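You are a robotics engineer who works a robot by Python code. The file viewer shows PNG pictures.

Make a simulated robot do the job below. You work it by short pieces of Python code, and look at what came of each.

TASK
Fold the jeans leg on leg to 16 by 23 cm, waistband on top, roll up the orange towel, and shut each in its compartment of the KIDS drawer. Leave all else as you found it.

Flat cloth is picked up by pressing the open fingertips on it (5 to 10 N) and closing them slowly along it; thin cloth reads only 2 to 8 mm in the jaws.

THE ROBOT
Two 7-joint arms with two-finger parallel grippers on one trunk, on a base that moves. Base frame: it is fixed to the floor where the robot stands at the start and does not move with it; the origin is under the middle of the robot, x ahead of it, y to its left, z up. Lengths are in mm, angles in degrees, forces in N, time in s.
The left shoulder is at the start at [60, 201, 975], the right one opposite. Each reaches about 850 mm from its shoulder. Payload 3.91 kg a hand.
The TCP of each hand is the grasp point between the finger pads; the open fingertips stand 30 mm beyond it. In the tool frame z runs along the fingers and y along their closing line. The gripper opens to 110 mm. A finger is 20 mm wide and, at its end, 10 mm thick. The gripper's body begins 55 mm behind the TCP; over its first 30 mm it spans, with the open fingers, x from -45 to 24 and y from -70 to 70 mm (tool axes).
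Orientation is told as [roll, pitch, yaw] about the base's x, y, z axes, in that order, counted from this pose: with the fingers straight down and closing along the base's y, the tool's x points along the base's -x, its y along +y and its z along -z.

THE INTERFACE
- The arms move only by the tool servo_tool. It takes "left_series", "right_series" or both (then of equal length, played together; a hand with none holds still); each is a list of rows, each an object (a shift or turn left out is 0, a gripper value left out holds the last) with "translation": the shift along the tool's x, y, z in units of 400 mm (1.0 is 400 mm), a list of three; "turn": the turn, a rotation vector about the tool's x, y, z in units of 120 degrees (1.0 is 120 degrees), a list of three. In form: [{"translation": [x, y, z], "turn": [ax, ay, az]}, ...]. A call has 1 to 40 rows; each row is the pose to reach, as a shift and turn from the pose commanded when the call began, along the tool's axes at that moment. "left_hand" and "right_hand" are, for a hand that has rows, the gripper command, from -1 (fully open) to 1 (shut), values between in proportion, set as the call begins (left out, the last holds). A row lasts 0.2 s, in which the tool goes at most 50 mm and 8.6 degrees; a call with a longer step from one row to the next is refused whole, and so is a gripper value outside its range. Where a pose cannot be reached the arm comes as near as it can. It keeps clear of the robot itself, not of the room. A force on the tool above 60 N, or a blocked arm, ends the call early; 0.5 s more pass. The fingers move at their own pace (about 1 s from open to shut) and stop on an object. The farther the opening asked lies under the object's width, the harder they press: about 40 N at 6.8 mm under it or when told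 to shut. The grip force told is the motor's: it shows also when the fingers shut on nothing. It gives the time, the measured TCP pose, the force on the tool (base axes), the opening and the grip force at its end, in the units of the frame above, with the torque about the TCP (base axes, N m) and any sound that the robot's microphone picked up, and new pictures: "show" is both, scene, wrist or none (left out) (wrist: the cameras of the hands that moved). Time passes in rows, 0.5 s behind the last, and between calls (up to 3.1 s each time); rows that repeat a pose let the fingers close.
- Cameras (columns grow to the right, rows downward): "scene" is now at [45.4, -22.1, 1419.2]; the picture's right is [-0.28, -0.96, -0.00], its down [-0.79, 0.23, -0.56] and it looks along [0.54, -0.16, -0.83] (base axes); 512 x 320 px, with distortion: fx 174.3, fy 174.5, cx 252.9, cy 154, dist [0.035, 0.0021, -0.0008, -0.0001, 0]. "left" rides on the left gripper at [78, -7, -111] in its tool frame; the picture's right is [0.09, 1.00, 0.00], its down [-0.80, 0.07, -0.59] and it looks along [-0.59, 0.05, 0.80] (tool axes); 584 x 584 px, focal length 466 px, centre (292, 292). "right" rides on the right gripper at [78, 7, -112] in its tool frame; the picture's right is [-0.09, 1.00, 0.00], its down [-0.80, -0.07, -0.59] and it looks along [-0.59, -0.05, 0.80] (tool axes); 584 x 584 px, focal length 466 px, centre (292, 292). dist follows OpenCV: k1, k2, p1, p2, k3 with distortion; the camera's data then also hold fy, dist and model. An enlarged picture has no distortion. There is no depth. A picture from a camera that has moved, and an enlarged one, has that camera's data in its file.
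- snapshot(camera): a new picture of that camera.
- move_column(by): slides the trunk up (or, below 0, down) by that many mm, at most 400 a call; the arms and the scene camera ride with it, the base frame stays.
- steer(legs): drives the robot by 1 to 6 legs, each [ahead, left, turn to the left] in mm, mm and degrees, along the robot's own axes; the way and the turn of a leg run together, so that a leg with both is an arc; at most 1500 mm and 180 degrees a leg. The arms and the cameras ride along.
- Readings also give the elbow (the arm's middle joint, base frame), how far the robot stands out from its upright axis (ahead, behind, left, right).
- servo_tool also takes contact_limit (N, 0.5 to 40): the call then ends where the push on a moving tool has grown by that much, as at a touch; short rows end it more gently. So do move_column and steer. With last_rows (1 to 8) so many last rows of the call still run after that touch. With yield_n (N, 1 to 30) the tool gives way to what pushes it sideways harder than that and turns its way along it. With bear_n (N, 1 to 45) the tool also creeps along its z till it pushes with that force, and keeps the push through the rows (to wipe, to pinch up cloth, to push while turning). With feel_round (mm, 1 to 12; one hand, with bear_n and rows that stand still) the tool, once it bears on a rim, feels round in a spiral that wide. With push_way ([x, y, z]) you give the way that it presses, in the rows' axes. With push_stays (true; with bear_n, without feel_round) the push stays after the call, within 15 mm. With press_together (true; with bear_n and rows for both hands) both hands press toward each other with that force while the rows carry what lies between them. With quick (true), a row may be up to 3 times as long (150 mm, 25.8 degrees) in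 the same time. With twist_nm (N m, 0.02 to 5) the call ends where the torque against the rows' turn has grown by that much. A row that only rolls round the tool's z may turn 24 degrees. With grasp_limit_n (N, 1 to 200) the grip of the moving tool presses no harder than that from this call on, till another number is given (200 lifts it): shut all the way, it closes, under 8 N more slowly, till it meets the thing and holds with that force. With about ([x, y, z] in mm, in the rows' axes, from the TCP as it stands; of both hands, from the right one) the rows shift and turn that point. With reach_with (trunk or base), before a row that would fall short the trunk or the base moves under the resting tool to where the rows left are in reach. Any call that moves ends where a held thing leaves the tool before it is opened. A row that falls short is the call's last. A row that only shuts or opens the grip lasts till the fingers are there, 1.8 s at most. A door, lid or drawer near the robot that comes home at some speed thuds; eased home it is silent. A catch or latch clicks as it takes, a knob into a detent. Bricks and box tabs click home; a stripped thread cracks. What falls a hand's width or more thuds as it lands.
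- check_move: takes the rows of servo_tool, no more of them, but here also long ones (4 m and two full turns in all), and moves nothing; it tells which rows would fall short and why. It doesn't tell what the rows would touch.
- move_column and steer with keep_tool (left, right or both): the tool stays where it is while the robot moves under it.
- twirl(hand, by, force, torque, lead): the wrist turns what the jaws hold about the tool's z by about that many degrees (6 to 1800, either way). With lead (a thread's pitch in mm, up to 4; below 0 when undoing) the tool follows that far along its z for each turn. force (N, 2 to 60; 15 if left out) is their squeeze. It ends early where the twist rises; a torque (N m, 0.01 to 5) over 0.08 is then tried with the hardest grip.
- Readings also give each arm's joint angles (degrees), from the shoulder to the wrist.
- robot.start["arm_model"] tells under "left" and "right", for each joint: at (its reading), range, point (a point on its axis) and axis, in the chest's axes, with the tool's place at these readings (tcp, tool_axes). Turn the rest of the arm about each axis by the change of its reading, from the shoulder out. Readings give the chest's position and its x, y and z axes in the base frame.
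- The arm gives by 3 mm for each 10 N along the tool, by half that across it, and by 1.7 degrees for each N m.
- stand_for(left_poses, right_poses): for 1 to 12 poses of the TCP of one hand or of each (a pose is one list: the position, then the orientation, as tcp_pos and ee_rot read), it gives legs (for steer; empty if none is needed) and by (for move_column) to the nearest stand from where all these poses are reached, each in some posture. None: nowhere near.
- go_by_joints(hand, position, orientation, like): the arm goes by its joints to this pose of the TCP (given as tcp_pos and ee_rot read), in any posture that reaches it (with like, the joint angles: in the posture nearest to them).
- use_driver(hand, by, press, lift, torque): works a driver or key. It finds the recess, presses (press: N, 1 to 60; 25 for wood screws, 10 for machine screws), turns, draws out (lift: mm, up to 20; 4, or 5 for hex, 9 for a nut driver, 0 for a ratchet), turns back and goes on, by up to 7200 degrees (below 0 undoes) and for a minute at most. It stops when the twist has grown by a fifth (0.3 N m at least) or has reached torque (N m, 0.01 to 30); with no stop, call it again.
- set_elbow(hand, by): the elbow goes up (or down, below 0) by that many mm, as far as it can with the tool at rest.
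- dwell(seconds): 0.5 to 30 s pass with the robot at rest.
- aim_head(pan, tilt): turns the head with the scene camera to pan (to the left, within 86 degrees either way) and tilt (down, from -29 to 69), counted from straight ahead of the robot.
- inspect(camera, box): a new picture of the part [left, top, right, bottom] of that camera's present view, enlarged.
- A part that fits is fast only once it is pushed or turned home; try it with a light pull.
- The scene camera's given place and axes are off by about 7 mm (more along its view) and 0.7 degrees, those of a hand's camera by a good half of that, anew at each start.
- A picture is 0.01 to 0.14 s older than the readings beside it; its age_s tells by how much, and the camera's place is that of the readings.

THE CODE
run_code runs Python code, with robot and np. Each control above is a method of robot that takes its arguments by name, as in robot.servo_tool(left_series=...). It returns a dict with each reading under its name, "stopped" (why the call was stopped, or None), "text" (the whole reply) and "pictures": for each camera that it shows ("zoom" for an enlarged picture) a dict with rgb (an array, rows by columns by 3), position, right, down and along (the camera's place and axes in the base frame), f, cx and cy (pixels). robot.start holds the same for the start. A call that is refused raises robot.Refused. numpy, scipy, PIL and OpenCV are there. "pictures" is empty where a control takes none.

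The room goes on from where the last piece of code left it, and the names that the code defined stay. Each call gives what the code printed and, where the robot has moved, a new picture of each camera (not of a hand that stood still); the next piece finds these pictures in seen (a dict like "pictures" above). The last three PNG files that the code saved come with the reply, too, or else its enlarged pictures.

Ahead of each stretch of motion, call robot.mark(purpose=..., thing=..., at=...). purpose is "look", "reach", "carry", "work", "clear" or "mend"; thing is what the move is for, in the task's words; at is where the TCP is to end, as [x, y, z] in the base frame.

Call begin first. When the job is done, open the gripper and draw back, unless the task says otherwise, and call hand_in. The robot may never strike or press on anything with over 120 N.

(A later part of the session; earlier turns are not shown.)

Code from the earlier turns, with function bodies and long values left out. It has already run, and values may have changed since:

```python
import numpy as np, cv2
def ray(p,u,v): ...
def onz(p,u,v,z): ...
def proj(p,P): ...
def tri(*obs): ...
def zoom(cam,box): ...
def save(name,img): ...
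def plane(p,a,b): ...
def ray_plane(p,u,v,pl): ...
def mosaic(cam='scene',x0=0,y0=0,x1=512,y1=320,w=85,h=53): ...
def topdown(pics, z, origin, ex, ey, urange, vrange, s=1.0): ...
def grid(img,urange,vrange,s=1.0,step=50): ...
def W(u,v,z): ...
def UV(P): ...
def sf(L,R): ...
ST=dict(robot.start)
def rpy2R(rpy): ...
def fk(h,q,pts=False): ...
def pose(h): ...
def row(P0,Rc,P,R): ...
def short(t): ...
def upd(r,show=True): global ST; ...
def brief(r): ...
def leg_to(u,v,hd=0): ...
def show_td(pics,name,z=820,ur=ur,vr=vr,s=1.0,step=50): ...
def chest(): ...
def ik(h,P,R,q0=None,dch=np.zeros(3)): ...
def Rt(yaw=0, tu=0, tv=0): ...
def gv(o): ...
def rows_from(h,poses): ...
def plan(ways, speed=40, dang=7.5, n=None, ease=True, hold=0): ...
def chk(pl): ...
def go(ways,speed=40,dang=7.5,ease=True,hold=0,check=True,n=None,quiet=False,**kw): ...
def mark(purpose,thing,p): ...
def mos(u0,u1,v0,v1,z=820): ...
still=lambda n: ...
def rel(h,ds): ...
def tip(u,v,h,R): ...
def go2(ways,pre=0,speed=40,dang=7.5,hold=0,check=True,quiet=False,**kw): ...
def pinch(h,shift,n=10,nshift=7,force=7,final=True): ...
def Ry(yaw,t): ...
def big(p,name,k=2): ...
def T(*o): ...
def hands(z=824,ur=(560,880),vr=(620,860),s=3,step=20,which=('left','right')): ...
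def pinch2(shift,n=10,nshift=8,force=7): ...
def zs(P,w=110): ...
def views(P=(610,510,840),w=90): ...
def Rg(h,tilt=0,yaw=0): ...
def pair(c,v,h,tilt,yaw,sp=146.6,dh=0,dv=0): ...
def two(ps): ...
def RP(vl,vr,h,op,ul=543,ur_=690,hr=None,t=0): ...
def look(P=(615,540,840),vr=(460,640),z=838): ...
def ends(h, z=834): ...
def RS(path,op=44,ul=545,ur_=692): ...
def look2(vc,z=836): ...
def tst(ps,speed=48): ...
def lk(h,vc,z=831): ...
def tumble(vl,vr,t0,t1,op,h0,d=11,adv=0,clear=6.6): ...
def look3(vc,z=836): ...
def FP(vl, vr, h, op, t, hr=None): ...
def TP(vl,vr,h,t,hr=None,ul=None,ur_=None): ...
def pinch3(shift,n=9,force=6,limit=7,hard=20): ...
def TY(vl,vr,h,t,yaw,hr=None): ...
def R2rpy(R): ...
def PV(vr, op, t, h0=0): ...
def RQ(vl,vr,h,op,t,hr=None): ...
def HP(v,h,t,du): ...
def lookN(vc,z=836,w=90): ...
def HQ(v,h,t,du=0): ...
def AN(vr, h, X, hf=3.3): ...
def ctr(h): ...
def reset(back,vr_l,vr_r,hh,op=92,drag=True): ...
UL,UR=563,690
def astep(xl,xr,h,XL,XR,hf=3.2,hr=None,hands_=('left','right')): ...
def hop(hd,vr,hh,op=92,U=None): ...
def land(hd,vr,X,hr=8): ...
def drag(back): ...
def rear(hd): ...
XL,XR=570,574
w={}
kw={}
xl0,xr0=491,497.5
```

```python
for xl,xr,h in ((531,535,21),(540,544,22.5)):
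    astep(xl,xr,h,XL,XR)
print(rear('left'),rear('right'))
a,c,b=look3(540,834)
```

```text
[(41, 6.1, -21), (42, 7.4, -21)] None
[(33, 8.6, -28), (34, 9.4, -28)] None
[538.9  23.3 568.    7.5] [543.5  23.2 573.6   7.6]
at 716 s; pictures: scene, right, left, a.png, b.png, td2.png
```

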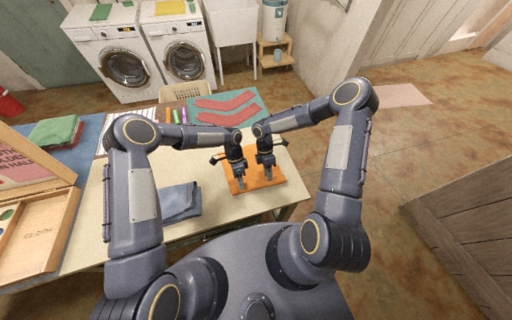

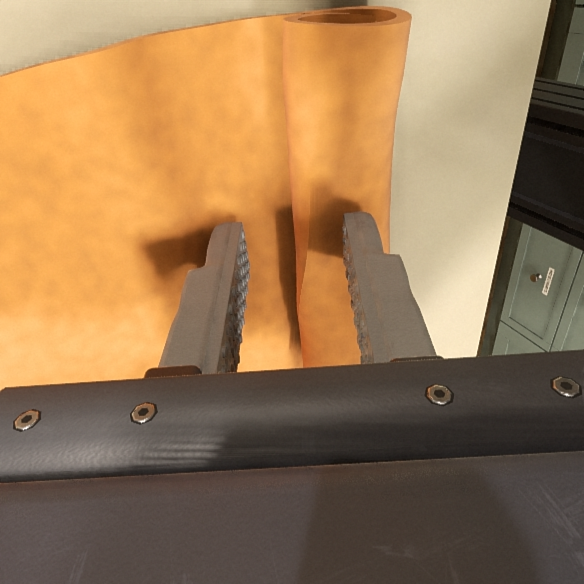

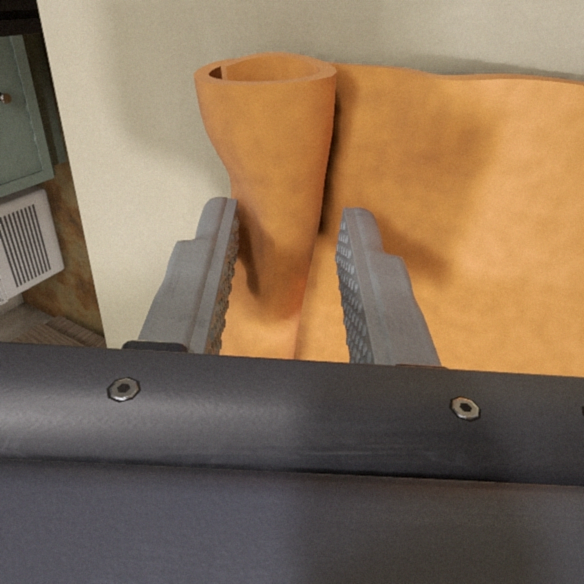

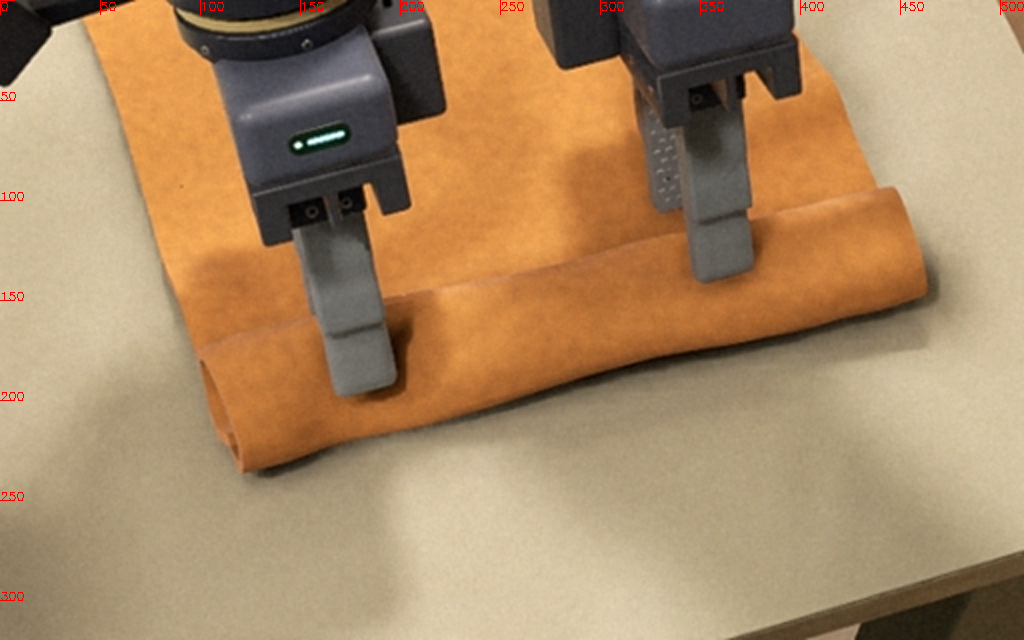

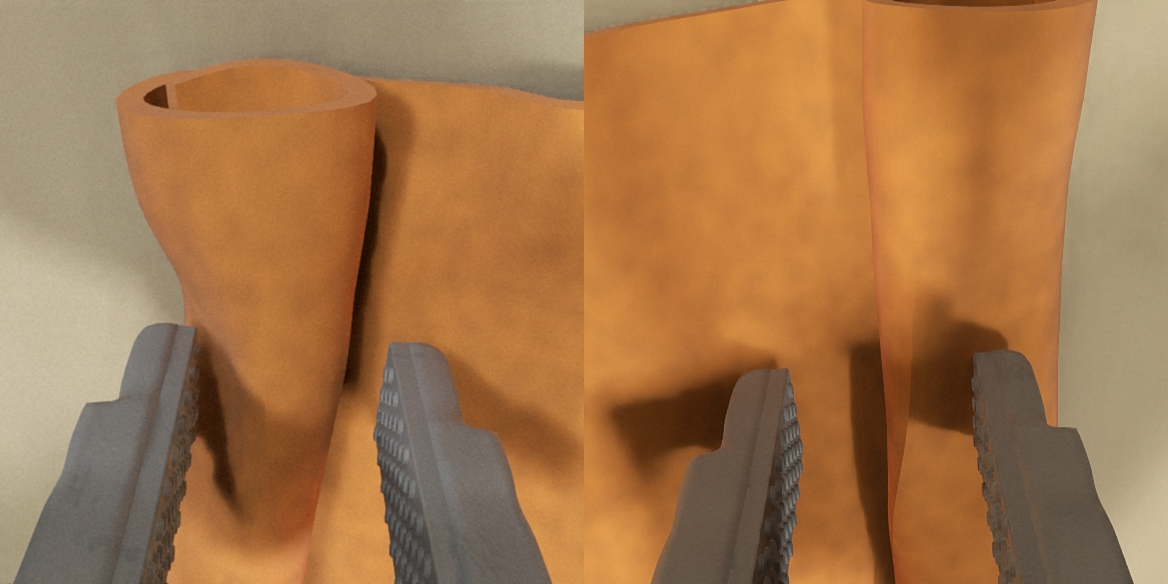

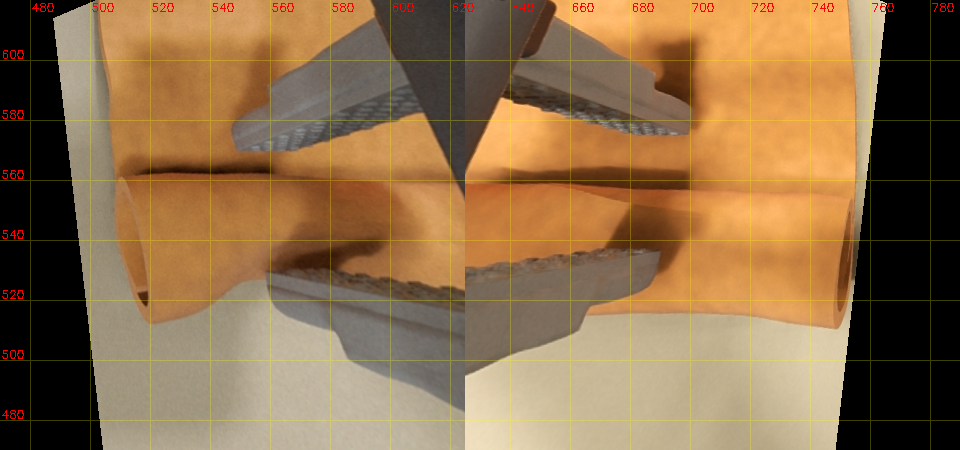

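```python
import time as _t
class S2:
    def __init__(s,x,B=3000.,mc=0.7,mm=0.25,mf=0.8,L=355.,t=4.3,kf=60.,Mf=0.):
        s.x=x.copy();s.N=N=len(x);s.l=L/(N-1);s.v=np.zeros_like(x);s.B=B;s.mc,s.mm,s.mf,s.t,s.kf,s.Mf=mc,mm,mf,t,kf,Mf
        s.w=np.full(N,s.l);s.w[[0,-1]]*=0.5;s.m=np.full(N,s.l)/9810*4;s.dt=8e-4
        i,j=np.meshgrid(np.arange(N),np.arange(N-1),indexing='ij');s.ok=(i<j-1)|(i>j+2)
        s.sp=np.zeros((N,N-1));s.sf=np.zeros(N);K=3
        s.si=np.r_[np.repeat(np.arange(N-1),K),N-2];s.sa=np.r_[np.tile(np.arange(K)/K,N-1),1.0]
        s.fs={};s.fix=None;s.Fl=[];s.thp=None;s.cnt=0
    def copy(s):
        import copy;return copy.deepcopy(s)
    def step(s,fing=()):
        x,v,N,dt=s.x,s.v,s.N,s.dt;F=np.zeros_like(x);F[:,1]-=s.w
        e=x[1:]-x[:-1];ln=np.hypot(e[:,0],e[:,1]);tt=e/ln[:,None];nn=np.c_[-tt[:,1],tt[:,0]]
        f=(1200*(ln-s.l)+0.5*((v[1:]-v[:-1])*tt).sum(1))[:,None]*tt;F[:-1]+=f;F[1:]-=f
        th=np.arctan2(tt[:-1,0]*tt[1:,1]-tt[:-1,1]*tt[1:,0],(tt[:-1]*tt[1:]).sum(1))
        om=((v[1:]-v[:-1])*nn).sum(1)/ln
        M=s.B/s.l*th+2.0*(om[1:]-om[:-1])
        if s.Mf:
            if s.thp is None:s.thp=th.copy()
            kk=2*s.B/s.l;d=np.clip(th-s.thp,-s.Mf/kk,s.Mf/kk);s.thp=th-d;M=M+kk*d
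        Q=np.r_[M,0]-np.r_[0,M];f=(Q/ln)[:,None]*nn;F[1:]+=f;F[:-1]-=f
        pen=np.maximum(s.t/2-x[:,1],0);fn=np.maximum(400*pen-0.6*v[:,1]*(pen>0),0);s.sf=np.clip(s.sf+v[:,0]*dt,-s.mm*fn/300,s.mm*fn/300);F[:,1]+=fn;F[:,0]-=300*s.sf
        if s.cnt%15==0:
            mid=(x[1:]+x[:-1])/2;D=np.hypot(x[:,None,0]-mid[None,:,0],x[:,None,1]-mid[None,:,1]);cand=s.ok&(D<s.l/2+s.t+4);s.sp[~cand]=0;s.I,s.J=np.nonzero(cand)
        s.cnt+=1;I,J=s.I,s.J
        if len(I):
            a=np.clip(((x[I]-x[J])*tt[J]).sum(1)/ln[J],0,1);d=x[I]-x[J]-a[:,None]*e[J];dd=np.hypot(d[:,0],d[:,1])+1e-9;n=d/dd[:,None];tn=np.c_[-n[:,1],n[:,0]]
            vr=v[I]-v[J]*(1-a)[:,None]-v[J+1]*a[:,None];pen=np.maximum(s.t-dd,0);fn=np.maximum(150*pen-0.2*(vr*n).sum(1)*(pen>0),0)
            sp=np.clip(s.sp[I,J]+(vr*tn).sum(1)*dt,-s.mc*fn/100,s.mc*fn/100);s.sp[I,J]=sp;f=fn[:,None]*n-100*sp[:,None]*tn
            for k in (0,1):F[:,k]+=np.bincount(I,f[:,k],N)-np.bincount(J,f[:,k]*(1-a),N)-np.bincount(J+1,f[:,k]*a,N)
        s.Fl=[]
        if len(fing):
            si,sa=s.si,s.sa[:,None];p=x[si]*(1-sa)+x[si+1]*sa;pv=v[si]*(1-sa)+v[si+1]*sa
        for k,(c,tl,side) in enumerate(fing):
            # c: inner tip corner; tl: tilt (rad); side -1 rear finger, +1 front finger
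            y=np.array([np.cos(tl),np.sin(tl)])*side;z=np.array([-np.sin(tl),np.cos(tl)]);A=np.array([y,z])
            q=(p-c)@A.T;cl=np.c_[np.clip(q[:,0],1,9),np.clip(q[:,1],1,85)];d=q-cl;dd=np.hypot(d[:,0],d[:,1])+1e-9;pen=np.maximum(s.t/2+1-dd,0);n=d/dd[:,None];tn=np.c_[-n[:,1],n[:,0]]
            st=s.fs.get(k)
            if st is None:st=(np.zeros(len(p)),q)
            dq=q-st[1];fn=np.maximum(s.kf*pen-0.1*(dq*n).sum(1)/dt*(pen>0),0);sp=np.clip(st[0]+(dq*tn).sum(1),-s.mf*fn/s.kf,s.mf*fn/s.kf);s.fs[k]=(sp,q)
            f=(fn[:,None]*n-s.kf*sp[:,None]*tn)@A;s.Fl.append(f.sum(0))
            for kk in (0,1):F[:,kk]+=np.bincount(si,f[:,kk]*(1-sa[:,0]),N)+np.bincount(si+1,f[:,kk]*sa[:,0],N)
        v+=dt*F/s.m[:,None];v*=1-12*dt
        if s.fix is not None:v[s.fix[0]]=s.fix[1]
        x+=dt*v
    def rest(s,T,fing=()):
        for _ in range(int(T/s.dt)):s.step(fing)
    def info(s):
        e=np.diff(s.x,axis=0);a=np.unwrap(np.arctan2(e[::-1,1],e[::-1,0]))[::-1];turn=(a[-1]-a[0])/2/np.pi
        k=np.nonzero(a[-1]-a>np.pi/2)[0];k=k[-1]+2 if len(k) else 1;r=s.x[:k+1]
        return dict(turn=round(turn,2),rear=round(r[:,0].min()-2.15,1),front=round(r[:,0].max()+2.15,1),H=round(r[:,1].max()+2.15,1),tail=round(s.x[-1,0]-(r[:,0].min()+r[:,0].max())/2))
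def spiral(turns,Din,N=41,L=355.,t=4.4):
    ph=np.linspace(0,2*np.pi*turns,2000);Ro=Din/2+t/2+t*turns;r=Ro-t*ph/2/np.pi
    p=np.c_[-r*np.sin(ph),Ro+t/2-r*np.cos(ph)];sl=np.r_[0,np.cumsum(np.hypot(*np.diff(p,axis=0).T))]
    ss=np.linspace(sl[-1],sl[-1]-L,N);return np.c_[np.where(ss>=0,np.interp(ss,sl,p[:,0]),-ss),np.where(ss>=0,np.interp(ss,sl,p[:,1]),t/2)]
import cv2
def draw2(frames,name,x0=-50,x1=150,H=70,sc=2.0,cols=3):
    ims=[]
    for fr in frames:
        x,fing,txt=fr[:3];xo=fr[3] if len(fr)>3 else 0
        im=np.full((int(H*sc),int((x1-x0)*sc),3),255,np.uint8);P=lambda p:np.int32(np.c_[(p[:,0]-x0-xo)*sc,(H-3-p[:,1])*sc]*8)
        cv2.polylines(im,[P(x)],False,(240,140,40),int(4.0*sc),cv2.LINE_AA,3);cv2.polylines(im,[P(x)],False,(90,40,0),1,cv2.LINE_AA,3)
        for c,tl,side in fing:
            y=np.array([np.cos(tl),np.sin(tl)])*side;z=np.array([-np.sin(tl),np.cos(tl)]);cv2.fillPoly(im,[P(np.array([c,c+10*y,c+10*y+60*z,c+60*z]))],(110,110,120),cv2.LINE_AA,3)
        cv2.putText(im,txt,(3,12),0,0.38,(0,0,200),1,cv2.LINE_AA);im[-1]=0;im[:,-1]=0;ims.append(im)
    while len(ims)%cols:ims.append(np.full_like(ims[0],255))
    save(name,np.vstack([np.hstack(ims[i:i+cols]) for i in range(0,len(ims),cols)]))
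t0=_t.time();fr=[]
for B in (2000,4000,8000):
    for turns,Din in ((1.2,20),(1.6,19),(1.95,19)):
        s=S2(spiral(turns,Din),B=B);s.rest(1.5);i=s.info();fr.append((s.x.copy(),(),f"B{B} n{turns} -> {i['turn']} w{i['front']-i['rear']:.0f} H{i['H']}"))
draw2(fr,'s.png',x0=-130,x1=70);print(_t.time()-t0)
```

```text
2.5649020671844482
at 716 s; pictures: s.png
```

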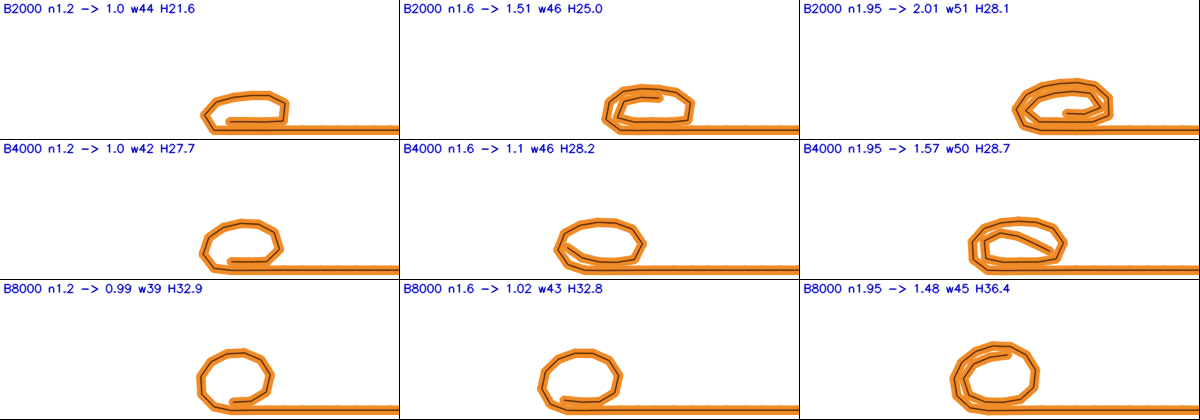

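```python
def sstroke(s,path,X,x0=None,spd=25.,fr=None,dX=None,lab=''):
    i=s.info();x0=i['rear'] if x0 is None else x0;Xa=x0+X
    tail=np.nonzero((s.x[:,1]<6)&(np.arange(s.N)>np.argmin(s.x[:,0])))[0];k=tail[np.argmin(abs(s.x[tail,0]-Xa))];s.fix=(np.arange(k,min(k+2,s.N)),np.zeros(2));s.fs={}
    out=[]
    for n,(p,q) in enumerate(zip(path[:-1],path[1:])):
        p,q=np.array(p,float),np.array(q,float);m=max(int(np.linalg.norm(q[:2]-p[:2])/spd/s.dt),200)
        da=(q[2]-p[2]) if len(q)>2 else 0;s.fix=(s.fix[0],np.array([da/(m*s.dt),0]))
        for j in range(m):
            c=p+(q-p)*(j+1)/m;a=c[2] if len(c)>2 else 0;tl=-np.arctan2(c[1]-5,X+a-c[0]);f=[(np.array([x0+c[0],c[1]]),tl,-1)];s.step(f)
        s.fix=(s.fix[0],np.zeros(2));s.rest(0.3,f);i=s.info();k0=s.fix[0][0]
        tl_=s.x[max(k0-8,0):k0];ruck=max([0]+[p_[1]-2.15 for p_ in tl_ if p_[0]>i['front']-2]);i['ruck']=round(ruck,1);out.append(i)
        if fr is not None:fr.append((s.x.copy(),f+[(np.array([Xa+a,6.]),tl,1)],f"{lab}({q[0]:.0f},{q[1]:.0f}) n{i['turn']} {i['rear']-x0:.0f}..{i['front']-x0:.0f} H{i['H']:.0f}",x0))
    return out,f
PA=[(-2,3.5),(5,9),(11,16),(18,21.5),(27,24),(36,25.5),(45,26)]
PB=[(-1,8),(5,11.5),(12,15.5),(22,18),(33,20.5),(44,23),(55,24),(64,23)]
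fr=[]
for mf,mc in ((0.4,0.4),(0.8,0.7),(0.4,0.8)):
    for P,X in ((PA,79),(PB,90)):
        s=S2(spiral(1.2,18),B=3500,mf=mf,mc=mc,kf=30);s.rest(1.2);i0=s.info()
        f_=[];o,_=sstroke(s,P,X,fr=f_,lab=f'mf{mf} mc{mc} ');fr+=[f_[k] for k in (1,2,4,-1)]
        print(mf,mc,i0,[(round(i['front']-i0['front']),i['turn'],i['ruck']) for i in o])
draw2(fr,'s.png',x0=-20,x1=110,H=55,sc=2.2,cols=4)
```

```text
0.4 0.4 {'turn': np.float64(1.0), 'rear': np.float64(-27.0), 'front': np.float64(12.3), 'H': np.float64(26.8), 'tail': 258} [(4, np.float64(1.0), 0), (8, np.float64(1.02), 0), (9, np.float64(1.02), 0), (9, np.float64(1.02), 0), (6, np.float64(1.01), 0), (2, np.float64(1.0), 0)]
0.4 0.4 {'turn': np.float64(1.0), 'rear': np.float64(-27.0), 'front': np.float64(12.3), 'H': np.float64(26.8), 'tail': 258} [(3, np.float64(1.0), 0), (10, np.float64(1.05), 0), (14, np.float64(1.03), 0), (16, np.float64(1.03), 0), (13, np.float64(1.03), 0), (9, np.float64(1.01), 0), (5, np.float64(1.0), 0)]
0.8 0.7 {'turn': np.float64(1.0), 'rear': np.float64(-27.2), 'front': np.float64(12.0), 'H': np.float64(26.8), 'tail': 258} [(4, np.float64(1.0), 0), (9, np.float64(1.05), 0), (8, np.float64(1.02), 0), (8, np.float64(1.02), 0), (3, np.float64(1.0), 0), (1, np.float64(1.0), 0)]
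0.8 0.7 {'turn': np.float64(1.0), 'rear': np.float64(-27.2), 'front': np.float64(12.0), 'H': np.float64(26.8), 'tail': 258} [(3, np.float64(1.0), 0), (10, np.float64(1.05), 0), (16, np.float64(1.09), 0), (16, np.float64(1.07), 0), (15, np.float64(1.04), 0), (10, np.float64(1.02), 0), (6, np.float64(1.0), 0)]
0.4 0.8 {'turn': np.float64(1.0), 'rear': np.float64(-27.3), 'front': np.float64(11.9), 'H': np.float64(26.8), 'tail': 258} [(4, np.float64(1.0), 0), (8, np.float64(1.03), 0), (7, np.float64(1.01), 0), (6, np.float64(1.01), 0), (2, np.float64(1.0), 0), (0, np.float64(1.0), 0)]
0.4 0.8 {'turn': np.float64(1.0), 'rear': np.float64(-27.3), 'front': np.float64(11.9), 'H': np.float64(26.8), 'tail': 258} [(3, np.float64(1.0), 0), (9, np.float64(1.03), 0), (12, np.float64(1.03), 0), (13, np.float64(1.04), 0), (7, np.float64(1.02), 0), (2, np.float64(1.0), 0), (1, np.float64(1.0), 0)]
at 716 s; pictures: s.png
```

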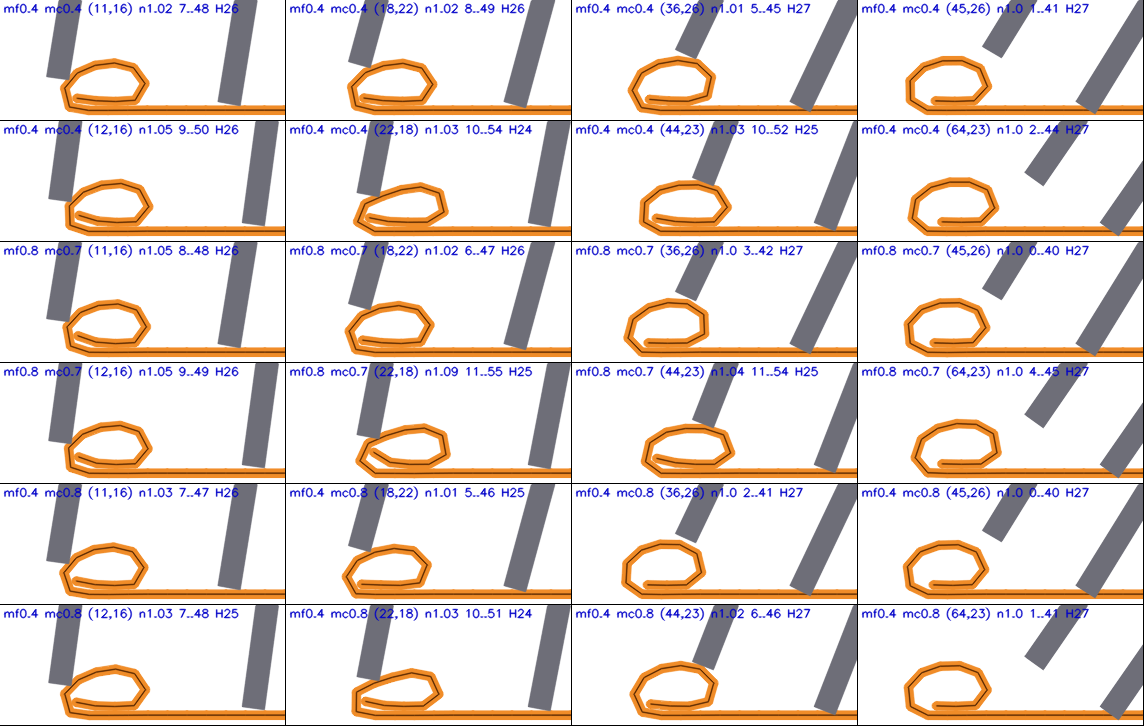

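```python
t0=_t.time();fr=[]
s0=S2(spiral(1.2,18),B=3500,mf=1.0,mc=0.7,kf=40);s0.rest(1.2);i0=s0.info()
for P in ([(-1,3),(10,8),(20,10),(30,11),(40,12)],[(-1,3),(10,10),(20,13),(30,15),(40,17),(50,18)],[(-1,3),(10,10),(20,14),(30,18),(40,20),(50,20)],[(-1,3),(10,5),(20,8),(28,14),(38,21),(50,23)],[(-1,3),(10,12),(20,14),(30,14),(40,14),(50,14)]):
    s=s0.copy();f_=[];o,_=sstroke(s,P,78,fr=f_);fr+=f_[-4:]
    print(P,[(round(i['front']-i0['front']),float(i['turn']),float(i['ruck'])) for i in o])
draw2(fr,'s.png',x0=-10,x1=110,H=55,sc=2.4,cols=4);print(_t.time()-t0)
```

```text
[(-1, 3), (10, 8), (20, 10), (30, 11), (40, 12)] [(10, 1.02, 0.0), (19, 1.02, 0.0), (30, 1.0, 0.0), (38, 1.01, 0.0)]
[(-1, 3), (10, 10), (20, 13), (30, 15), (40, 17), (50, 18)] [(10, 1.03, 0.0), (19, 1.03, 0.0), (28, 1.04, 0.0), (33, 1.03, 0.0), (34, 1.05, 0.0)]
[(-1, 3), (10, 10), (20, 14), (30, 18), (40, 20), (50, 20)] [(10, 1.03, 0.0), (20, 1.02, 0.0), (27, 1.1, 0.0), (32, 1.27, 0.0), (38, 1.44, 0.0)]
[(-1, 3), (10, 5), (20, 8), (28, 14), (38, 21), (50, 23)] [(10, 1.01, 0.0), (19, 1.02, 0.0), (29, 1.05, 0.0), (34, 1.21, 0.0), (40, 1.39, 0.0)]
[(-1, 3), (10, 12), (20, 14), (30, 14), (40, 14), (50, 14)] [(10, 1.05, 0.0), (20, 1.02, 0.0), (28, 1.03, 0.0), (35, 1.03, 0.0), (40, 1.04, 0.0)]
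5.207435131072998
at 716 s; pictures: s.png
```

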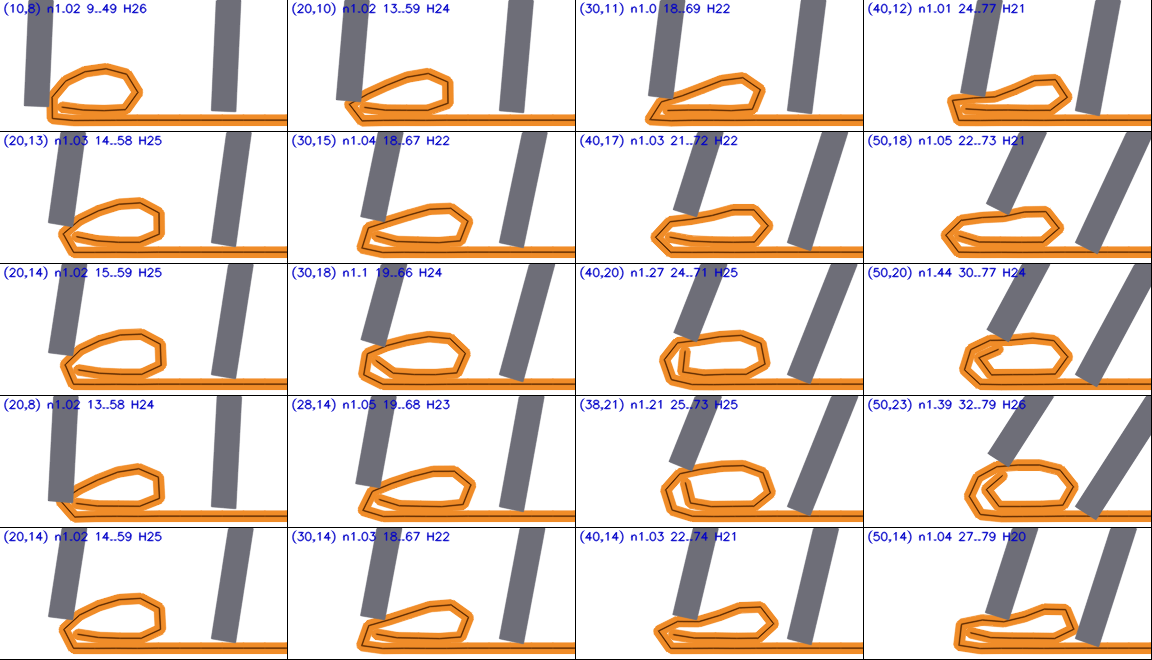

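```python
def gf(g):
    # g: (cx,ch,tilt deg,opening,e): point between the pads e behind the tips
    cx,ch,t,o,e=g;t=np.radians(t);y=np.array([np.cos(t),np.sin(t)]);z=np.array([np.sin(t),-np.cos(t)]);c=np.array([cx,ch])+e*z
    return [(c-y*o/2,t,-1),(c+y*o/2,t,1)]
def mv(s,a,b,T):
    a=np.array(a,float);b=np.array(b,float);m=int(T/s.dt)
    for j in range(m):
        g=a+(b-a)*(j+1)/m;s.step(sum([gf(x) for x in g],[]))
    return [list(x) for x in b]
def snapf(s,G,fr,lab,xo=0):
    i=s.info();fr.append((s.x.copy(),sum([gf(x) for x in G],[]),f"{lab} n{i['turn']} w{i['front']-i['rear']:.0f} H{i['H']:.0f} L{rolled(s):.0f}",xo))
def rolled(s):
    return np.argmin(s.x[:,0]+1e3*(np.arange(s.N)<3))*s.l
def lowest(g):
    cx,ch,t,o,e=g;t=np.radians(t);return ch-e*np.cos(t)-abs(np.sin(t))*(o/2+10)
def cycles(s,n,t1=35,t2=-45,of=lambda k:28+2*k,e=8,wide=24,fr=None,lift=0):
    i=s.info();cx=(i['rear']+i['front'])/2;s.fix=None;s.fs={}
    G=[[cx,100,t1,70,e],[cx,100,t1,70,e]];h=0;res=[]
    for k in range(n):
        o=of(k);R=o/2+2
        def H(t,oo,floor):
            g=[0,0,t,oo,e];return max(R+lift,floor-lowest(g))
        ta=t1 if k else 15
        # free hand comes in round the roll
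        if k: cx,ch=G[1-h][:2]
        else: ch=14
        a=[cx,max(ch,H(ta,o+wide,1)),ta,o+wide,e];G[h]=list(a);s.fs.pop(2*h,None);s.fs.pop(2*h+1,None)
        G2=[list(x) for x in G];G2[h]=[cx,max(ch,H(ta,o,1)),ta,o,e];G=mv(s,G,G2,0.5)
        if fr is not None:snapf(s,G,fr,f'{k} grip')
        if k:
            G2=[list(x) for x in G];G2[1-h][4]=-25;G2[1-h][3]+=6;G=mv(s,G,G2,0.5);G[1-h]=[cx,200,t1,70,e]
        for t in np.linspace(ta,t2,5)[1:]:
            G2=[list(x) for x in G];G2[h]=[cx,H(t,o,1 if t>5 else 5.5),t,o,e];G=mv(s,G,G2,0.3)
        if fr is not None:snapf(s,G,fr,f'{k} turned')
        i=s.info();res.append((float(i['turn']),round(i['front']-i['rear']),i['tail']));h=1-h
    return res,G
t0=_t.time();fr=[]
s=s0.copy();print(cycles(s,8,fr=fr)[0]);draw2(fr,'s.png',x0=-70,x1=70,H=75,sc=2.1,cols=4);print(_t.time()-t0)
```

```text
[(1.0, 36, 270), (1.03, 35, 262), (1.0, 44, 251), (1.0, 60, 237), (1.0, 61, 234), (1.0, 60, 232), (1.0, 60, 233), (0.99, 59, 230)]
9.344985246658325
at 716 s; pictures: s.png
```

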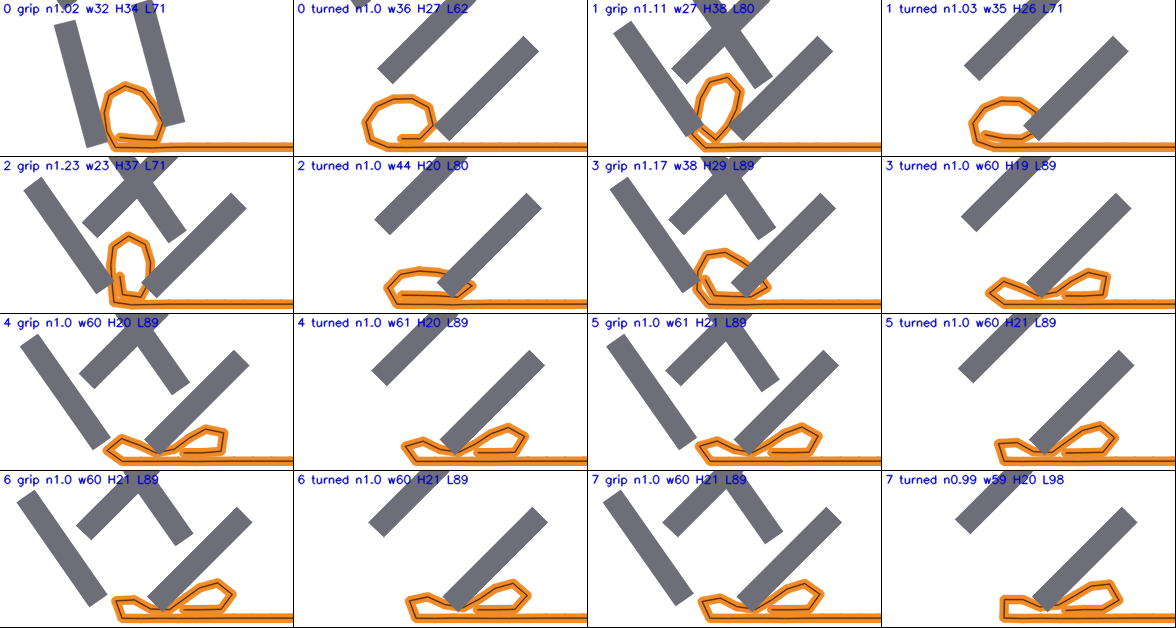

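```python
def held(turns,Din,**kw):
    s=S2(spiral(turns,Din),**kw);x0=s.x[:,0].min()-2.15-3
    s.fix=(np.arange(s.N-2,s.N),np.zeros(2));s.rest(1.2,[(np.array([x0,4.]),0.,-1)]);s.fix=None
    return s,x0
t0=_t.time();fr=[]
for turns in (1.65,2.0,2.35):
    s1,x0=held(turns,18,B=3500,mf=1.0,mc=0.7,kf=40);i0=s1.info();Wd=i0['front']-i0['rear'];print(turns,{k:float(v) for k,v in i0.items()})
    for P in ([(0,4),(10,10),(20,15),(30,19),(40,22),(50,24),(60,24)],[(0,4),(10,12),(20,19),(30,24),(40,27),(50,28),(60,28)],[(0,4),(10,8),(20,12),(30,18),(40,24),(50,28),(60,30)]):
        s=s1.copy();f_=[];o,_=sstroke(s,P,Wd+45,x0=x0,fr=f_);fr+=[f_[k] for k in (1,3,4,5)]
        print('  ',P[-1],[(round((i['front']+i['rear']-i0['front']-i0['rear'])/2),float(i['turn']),float(i['ruck'])) for i in o])
draw2(fr,'s.png',x0=-10,x1=120,H=50,sc=2.2,cols=4);print(_t.time()-t0)
```

```text
1.65 {'turn': 1.54, 'rear': -22.7, 'front': 20.7, 'H': 28.8, 'tail': 202.0}
   (60, 24) [(9, 1.66, 0.0), (15, 1.86, 0.0), (21, 1.98, 0.0), (27, 2.0, 0.0), (33, 2.02, 0.0), (37, 2.06, 0.0)]
   (60, 28) [(9, 1.66, 0.0), (16, 1.87, 0.0), (22, 1.98, 0.0), (28, 2.0, 0.0), (33, 2.03, 0.0), (35, 2.05, 0.0)]
   (60, 30) [(9, 1.65, 0.0), (15, 1.83, 0.0), (22, 1.98, 0.0), (28, 2.0, 0.0), (33, 2.03, 0.0), (33, 2.04, 0.0)]
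2.0 {'turn': 2.0, 'rear': -24.0, 'front': 22.4, 'H': 32.6, 'tail': 160.0}
   (60, 24) [(9, 2.01, 0.0), (16, 2.06, 0.0), (23, 2.3, 0.0), (28, 2.43, 0.0), (34, 2.46, 0.0), (39, 2.52, 0.0)]
   (60, 28) [(9, 2.01, 0.0), (16, 2.12, 0.0), (23, 2.31, 0.0), (28, 2.42, 0.0), (34, 2.47, 0.0), (39, 2.52, 0.0)]
   (60, 30) [(9, 2.0, 0.0), (16, 2.05, 0.0), (22, 2.27, 0.0), (28, 2.4, 0.0), (34, 2.46, 0.0), (40, 2.52, 0.0)]
2.35 {'turn': 2.31, 'rear': -25.6, 'front': 21.7, 'H': 37.3, 'tail': 115.0}
   (60, 24) [(10, 2.43, 0.0), (18, 2.49, 0.0), (26, 2.58, 0.0), (30, 2.71, 0.0), (36, 2.94, 0.0), (42, 2.99, 0.0)]
   (60, 28) [(10, 2.45, 0.0), (18, 2.5, 0.0), (25, 2.57, 0.0), (29, 2.66, 0.0), (34, 2.86, 0.0), (39, 2.98, 0.0)]
   (60, 30) [(9, 2.42, 0.0), (18, 2.49, 0.0), (26, 2.59, 0.0), (31, 2.76, 0.0), (37, 2.94, 0.0), (43, 2.99, 0.0)]
12.492808818817139
at 716 s; pictures: s.png
```

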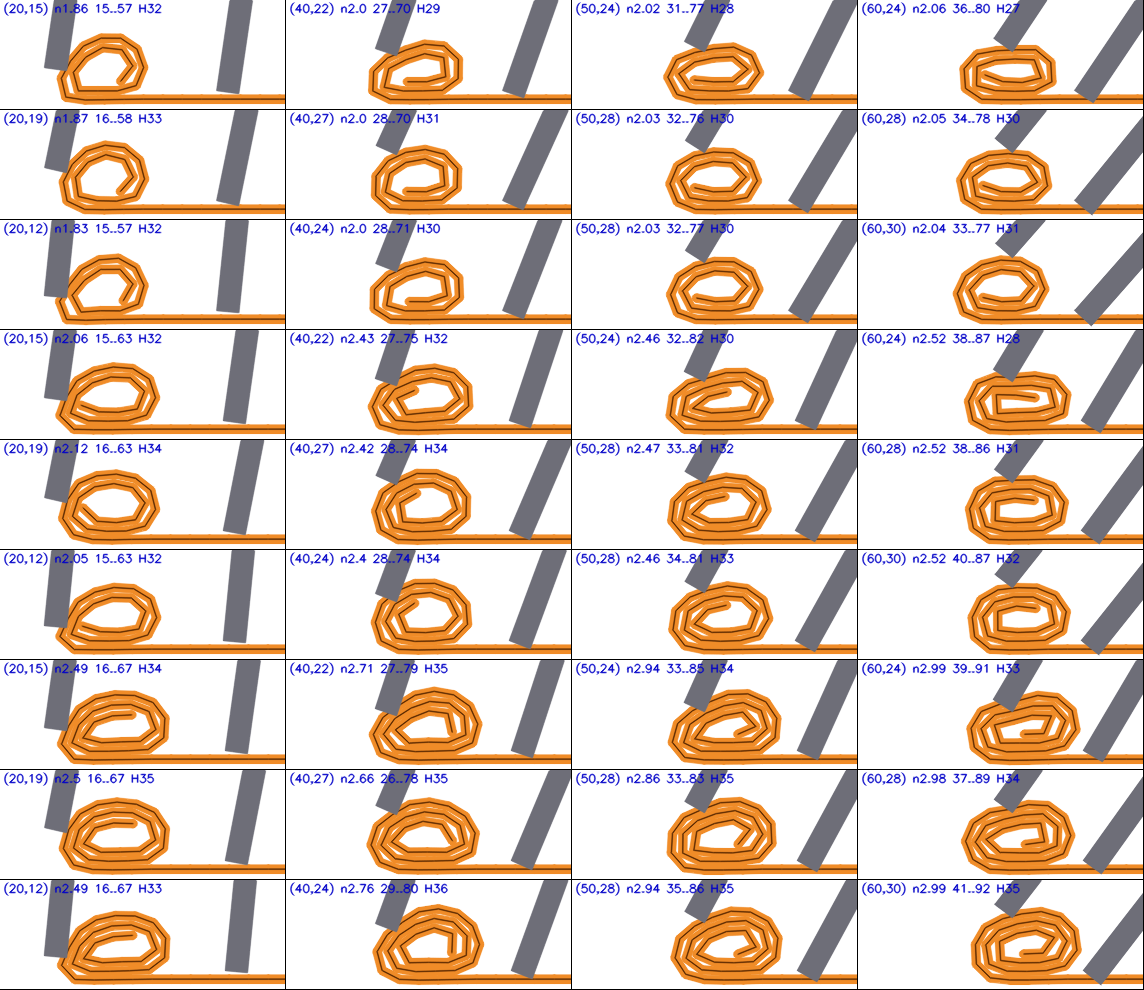

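```python
c=zoom('left',[180,0,360,180]);b=zoom('right',[260,0,440,180]);save('b.png',np.hstack([c['rgb'],b['rgb']]))
a=zs((520,535,835),35);big(a,'a.png')
```

```text
at 716 s; pictures: b.png, a.png
```

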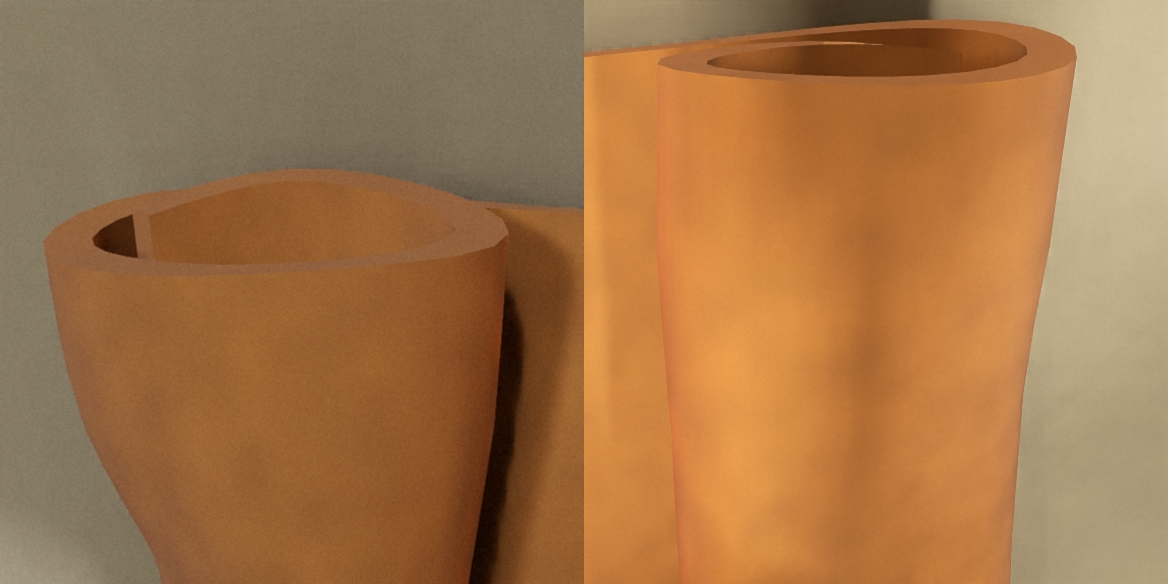

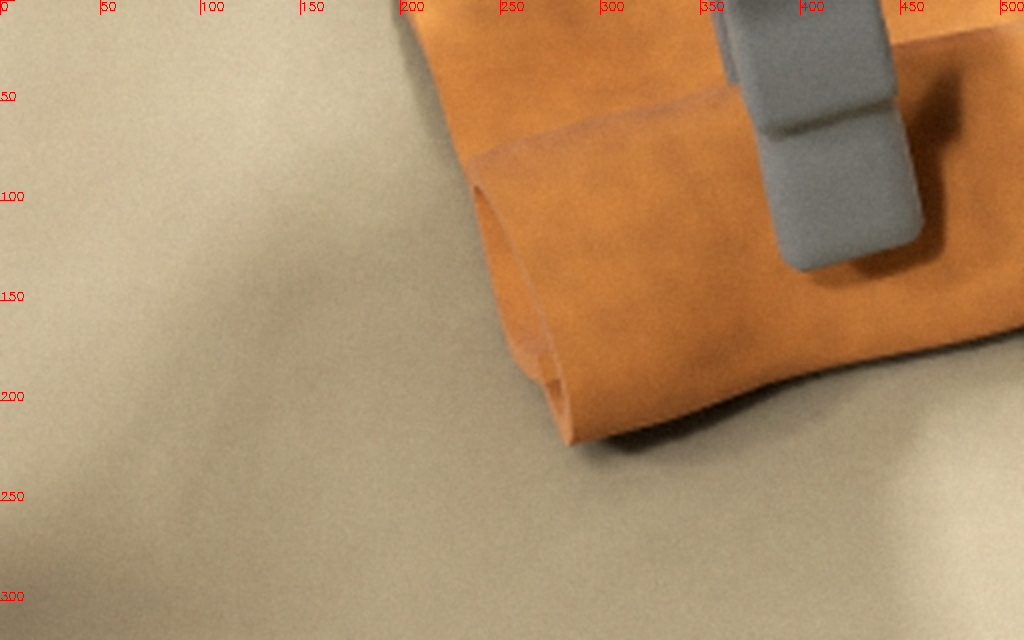

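```python
def fstroke(s,path,X,x0,spd=50.,fr=None):
    Xa=x0+X;tail=np.nonzero((s.x[:,1]<6)&(np.arange(s.N)>np.argmin(s.x[:,0])))[0];k=tail[np.argmin(abs(s.x[tail,0]-Xa-3))];s.fix=(np.arange(k,min(k+2,s.N)),np.zeros(2));s.fs={}
    for p,q in zip(path[:-1],path[1:]):
        p,q=np.array(p,float),np.array(q,float);m=max(int(np.linalg.norm(q-p)/spd/s.dt),50)
        for j in range(m):
            c=p+(q-p)*(j+1)/m;tl=-np.arctan2(c[1]-5,X-c[0]);f=[(np.array([x0+c[0],c[1]]),tl,-1),(np.array([Xa,5.5-10*np.sin(tl)]),tl,1)];s.step(f)
        if fr is not None:
            i=s.info();fr.append((s.x.copy(),f,f"({q[0]:.0f},{q[1]:.0f}) n{i['turn']} {i['rear']-x0:.0f}..{i['front']-x0:.0f} H{i['H']:.0f}",x0))
    s.rest(0.25,f);return s.info(),f
SETS=[]
for B,mf,mc,Din,n in ((3500,1.0,0.7,21,1.28),(3000,0.7,0.5,20.5,1.28),(4500,0.8,0.9,21.5,1.28),(3500,0.6,0.4,21,1.28)):
    s,x0=held(n,Din,B=B,mf=mf,mc=mc,kf=35);SETS.append((s,x0));i=s.info();print({k:float(v) for k,v in i.items()},x0,s.x[0]-[x0,0])
XS=[0,8,16,24,32,40,48,56]
def ev(p):
    out=[]
    for s,x0 in SETS:
        i,_=fstroke(s.copy(),list(zip(XS,p[:8])),p[8],x0);out.append((float(i['turn']),round(i['front']-i['rear']),round(i['rear']-x0)))
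    sc=[min(t,1.5)-0.03*(w-44)+0.004*r for t,w,r in out];return 0.5*min(sc)+0.5*np.mean(sc),out
t0=_t.time()
for p in ([3,9,13,16,19,21,22,22,90],[3,5,7,11,17,21,23,23,90],[3,8,13,17,21,23,24,23,80],[3,5,7,11,17,21,23,23,78],[3,3,5,10,17,23,26,26,84]):print(p,ev(p))
print(_t.time()-t0)
```

```text
{'turn': 1.19, 'rear': -23.1, 'front': 19.9, 'H': 30.1, 'tail': 232.0} -22.39615371178701 [ 6.4 18.7]
{'turn': 1.18, 'rear': -22.7, 'front': 20.4, 'H': 28.4, 'tail': 233.0} -22.073167777275046 [ 6.2 18.3]
{'turn': 1.18, 'rear': -23.5, 'front': 19.4, 'H': 32.1, 'tail': 230.0} -22.567880818626268 [ 6.  18.9]
{'turn': 1.17, 'rear': -23.3, 'front': 20.9, 'H': 29.5, 'tail': 231.0} -22.39615371178701 [ 6.4 17.9]
[3, 9, 13, 16, 19, 21, 22, 22, 90] (np.float64(1.51725), [(1.55, 48, 32), (1.56, 46, 31), (1.58, 47, 34), (1.56, 48, 31)])
[3, 5, 7, 11, 17, 21, 23, 23, 90] (np.float64(1.5000000000000002), [(1.56, 48, 32), (1.56, 48, 34), (1.61, 47, 34), (1.55, 49, 34)])
[3, 8, 13, 17, 21, 23, 24, 23, 80] (np.float64(1.52775), [(1.55, 47, 32), (1.57, 45, 31), (1.59, 47, 35), (1.56, 48, 32)])
[3, 5, 7, 11, 17, 21, 23, 23, 78] (np.float64(1.517), [(1.55, 48, 32), (1.55, 48, 33), (1.62, 46, 34), (1.56, 48, 32)])
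[3, 3, 5, 10, 17, 23, 26, 26, 84] (np.float64(1.53375), [(1.55, 46, 31), (1.52, 47, 26), (1.58, 46, 33), (1.54, 46, 31)])
11.348195791244507
at 716 s; pictures: none, as the robot has not moved
```

```python
SETS=[]
for B,mf,mc,Din,n in ((3500,1.0,0.7,21,1.15),(2800,0.7,0.5,20,1.15),(4500,0.8,0.9,21.5,1.15),(3500,0.6,0.4,20.5,1.15)):
    s=S2(spiral(n,Din),B=B,mf=mf,mc=mc,kf=35);s.rest(1.5);i=s.info();x0=i['rear']-1;SETS.append((s,x0));print({k:float(v) for k,v in i.items()},s.x[0]-[x0,0])
t0=_t.time();pop=[]
for p in ([3,9,13,16,19,21,22,22,90],[3,5,7,11,17,21,23,23,90],[3,8,13,17,21,23,24,23,80],[3,5,7,11,17,21,23,23,78],[3,3,5,10,17,23,26,26,84],[3,3,7,14,20,22,22,21,76],[3,3,3,7,14,21,24,24,76],[3,6,11,16,19,20,20,20,74]):
    r=ev(p);pop.append((r[0],p,r[1]));print(p,r)
rng=np.random.default_rng(0)
while _t.time()-t0<100:
    pop.sort(key=lambda x:-x[0]);b=np.array(pop[rng.integers(3)][1],float);d=np.convolve(rng.normal(0,2.0,10),[.5,.7,.5],'valid');p=b+np.r_[d,rng.normal(0,4)];p[:8]=np.clip(p[:8],3,30);p[8]=np.clip(p[8],70,95);p=[round(float(x),1) for x in p]
    r=ev(p);pop.append((r[0],p,r[1]))
pop.sort(key=lambda x:-x[0])
for x in pop[:6]:print(x)
```

```text
{'turn': 1.0, 'rear': -28.3, 'front': 15.4, 'H': 26.9, 'tail': 251.0} [17.9  6.3]
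{'turn': 1.0, 'rear': -28.4, 'front': 13.8, 'H': 25.2, 'tail': 256.0} [18.1  6.4]
{'turn': 1.0, 'rear': -28.6, 'front': 14.6, 'H': 28.9, 'tail': 250.0} [17.9  6.3]
{'turn': 1.0, 'rear': -28.8, 'front': 13.9, 'H': 26.3, 'tail': 254.0} [18.6  6.3]
[3, 9, 13, 16, 19, 21, 22, 22, 90] (np.float64(1.0425), [(1.04, 48, 17), (1.0, 46, 14), (1.48, 47, 34), (1.04, 49, 19)])
[3, 5, 7, 11, 17, 21, 23, 23, 90] (np.float64(1.0975000000000001), [(1.47, 48, 35), (1.02, 46, 19), (1.46, 49, 36), (1.03, 49, 20)])
[3, 8, 13, 17, 21, 23, 24, 23, 80] (np.float64(1.069), [(1.03, 45, 16), (1.0, 46, 11), (1.48, 46, 34), (1.03, 47, 18)])
[3, 5, 7, 11, 17, 21, 23, 23, 78] (np.float64(1.09875), [(1.46, 48, 35), (1.02, 46, 19), (1.45, 48, 36), (1.03, 49, 20)])
[3, 3, 5, 10, 17, 23, 26, 26, 84] (np.float64(1.11475), [(1.44, 47, 36), (1.01, 46, 19), (1.46, 48, 37), (1.0, 47, 18)])
[3, 3, 7, 14, 20, 22, 22, 21, 76] (np.float64(1.0922500000000002), [(1.47, 47, 36), (1.03, 49, 20), (1.47, 46, 36), (1.04, 50, 20)])
[3, 3, 3, 7, 14, 21, 24, 24, 76] (np.float64(1.08175), [(1.43, 40, 34), (1.0, 50, 21), (1.45, 46, 37), (1.02, 51, 25)])
[3, 6, 11, 16, 19, 20, 20, 20, 74] (np.float64(0.9927500000000001), [(1.04, 51, 18), (1.03, 48, 19), (1.49, 47, 34), (1.04, 51, 20)])
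(np.float64(1.281), [9.9, 3.9, 4.1, 14.4, 22.6, 20.6, 23.0, 24.9, 83.2], [(1.48, 44, 34), (1.44, 35, 30), (1.49, 44, 33), (1.02, 46, 19)])
(np.float64(1.22825), [7.3, 3.1, 3.0, 13.1, 21.9, 23.9, 24.7, 24.4, 86.8], [(1.49, 45, 29), (1.18, 41, 26), (1.49, 44, 29), (1.02, 45, 16)])
(np.float64(1.199), [7.5, 3.0, 3.0, 12.0, 19.7, 21.0, 25.5, 27.0, 85.8], [(1.47, 43, 34), (1.1, 42, 26), (1.46, 44, 28), (1.02, 46, 16)])
(np.float64(1.19725), [8.5, 3.0, 3.5, 13.2, 22.7, 23.8, 26.0, 25.7, 74.9], [(1.45, 44, 35), (1.15, 41, 28), (1.47, 44, 34), (1.01, 46, 14)])
(np.float64(1.1647500000000002), [5.9, 3.0, 3.0, 12.9, 20.1, 18.1, 20.2, 23.2, 86.4], [(1.47, 43, 33), (1.01, 46, 16), (1.48, 44, 30), (1.03, 47, 19)])
(np.float64(1.14975), [7.2, 3.4, 4.7, 12.9, 21.4, 22.0, 27.1, 28.4, 79.8], [(1.02, 46, 14), (1.22, 38, 30), (1.46, 45, 35), (1.02, 46, 17)])
at 716 s; pictures: none, as the robot has not moved
```

```python
t0=_t.time()
for p in ([3,3,3,3,13,22,24,24,86],[3,3,3,8,19,24,24,24,86],[10,3,3,10,22,24,23,23,84],[12,6,3,3,16,23,24,24,86],[10,3,3,14,22,21,21,22,84]):
    r=ev(p);pop.append((r[0],p,r[1]));print(p,r)
while _t.time()-t0<110:
    pop.sort(key=lambda x:-x[0]);b=np.array(pop[rng.integers(3)][1],float);d=np.convolve(rng.normal(0,1.8,10),[.5,.7,.5],'valid');p=b+np.r_[d,rng.normal(0,3)];p[:8]=np.clip(p[:8],3,30);p[8]=np.clip(p[8],70,95);p=[round(float(x),1) for x in p]
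    r=ev(p);pop.append((r[0],p,r[1]))
pop.sort(key=lambda x:-x[0])
for x in pop[:6]:print(x)
p=pop[0][1];fr=[]
for s,x0 in SETS:
    f_=[];fstroke(s.copy(),list(zip(XS,p[:8])),p[8],x0,fr=f_);fr+=[f_[k] for k in (1,2,3,4,6)]
draw2(fr,'s.png',x0=-10,x1=100,H=50,sc=2.2,cols=5)
```

```text
[3, 3, 3, 3, 13, 22, 24, 24, 86] (np.float64(1.392), [(1.35, 43, 29), (1.41, 40, 32), (1.45, 48, 38), (1.15, 43, 30)])
[3, 3, 3, 8, 19, 24, 24, 24, 86] (np.float64(1.13675), [(1.43, 41, 34), (1.01, 47, 19), (1.48, 47, 38), (1.02, 48, 20)])
[10, 3, 3, 10, 22, 24, 23, 23, 84] (np.float64(1.25875), [(1.47, 47, 34), (1.15, 42, 26), (1.48, 45, 30), (1.05, 44, 21)])
[12, 6, 3, 3, 16, 23, 24, 24, 86] (np.float64(1.3202500000000001), [(1.41, 38, 31), (1.07, 42, 25), (1.15, 43, 26), (1.2, 41, 31)])
[10, 3, 3, 14, 22, 21, 21, 22, 84] (np.float64(1.35575), [(1.5, 45, 30), (1.46, 37, 29), (1.49, 44, 30), (1.08, 44, 23)])
(np.float64(1.572), [9.7, 6.0, 3.9, 3.0, 13.6, 20.8, 22.9, 20.6, 78.8], [(1.43, 42, 30), (1.41, 41, 29), (1.41, 43, 29), (1.42, 43, 30)])
(np.float64(1.567), [9.2, 5.4, 3.2, 3.0, 13.6, 19.0, 19.9, 18.6, 77.7], [(1.45, 43, 29), (1.43, 43, 26), (1.45, 42, 29), (1.43, 44, 30)])
(np.float64(1.55425), [10.9, 6.5, 4.0, 3.3, 15.2, 21.2, 22.2, 19.4, 78.3], [(1.45, 43, 30), (1.43, 43, 25), (1.42, 44, 29), (1.44, 43, 31)])
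(np.float64(1.54725), [12.1, 8.3, 4.5, 3.0, 13.4, 20.6, 21.5, 19.3, 79.3], [(1.44, 44, 30), (1.44, 42, 27), (1.46, 43, 30), (1.43, 45, 30)])
(np.float64(1.5445), [8.0, 3.0, 3.0, 3.0, 13.8, 19.7, 21.3, 18.4, 76.0], [(1.45, 43, 28), (1.43, 43, 26), (1.42, 44, 27), (1.44, 44, 30)])
(np.float64(1.5385), [3.0, 3.0, 3.0, 4.8, 15.9, 21.3, 21.3, 22.5, 90.3], [(1.44, 40, 30), (1.48, 48, 32), (1.47, 47, 36), (1.42, 40, 31)])
at 716 s; pictures: s.png
```

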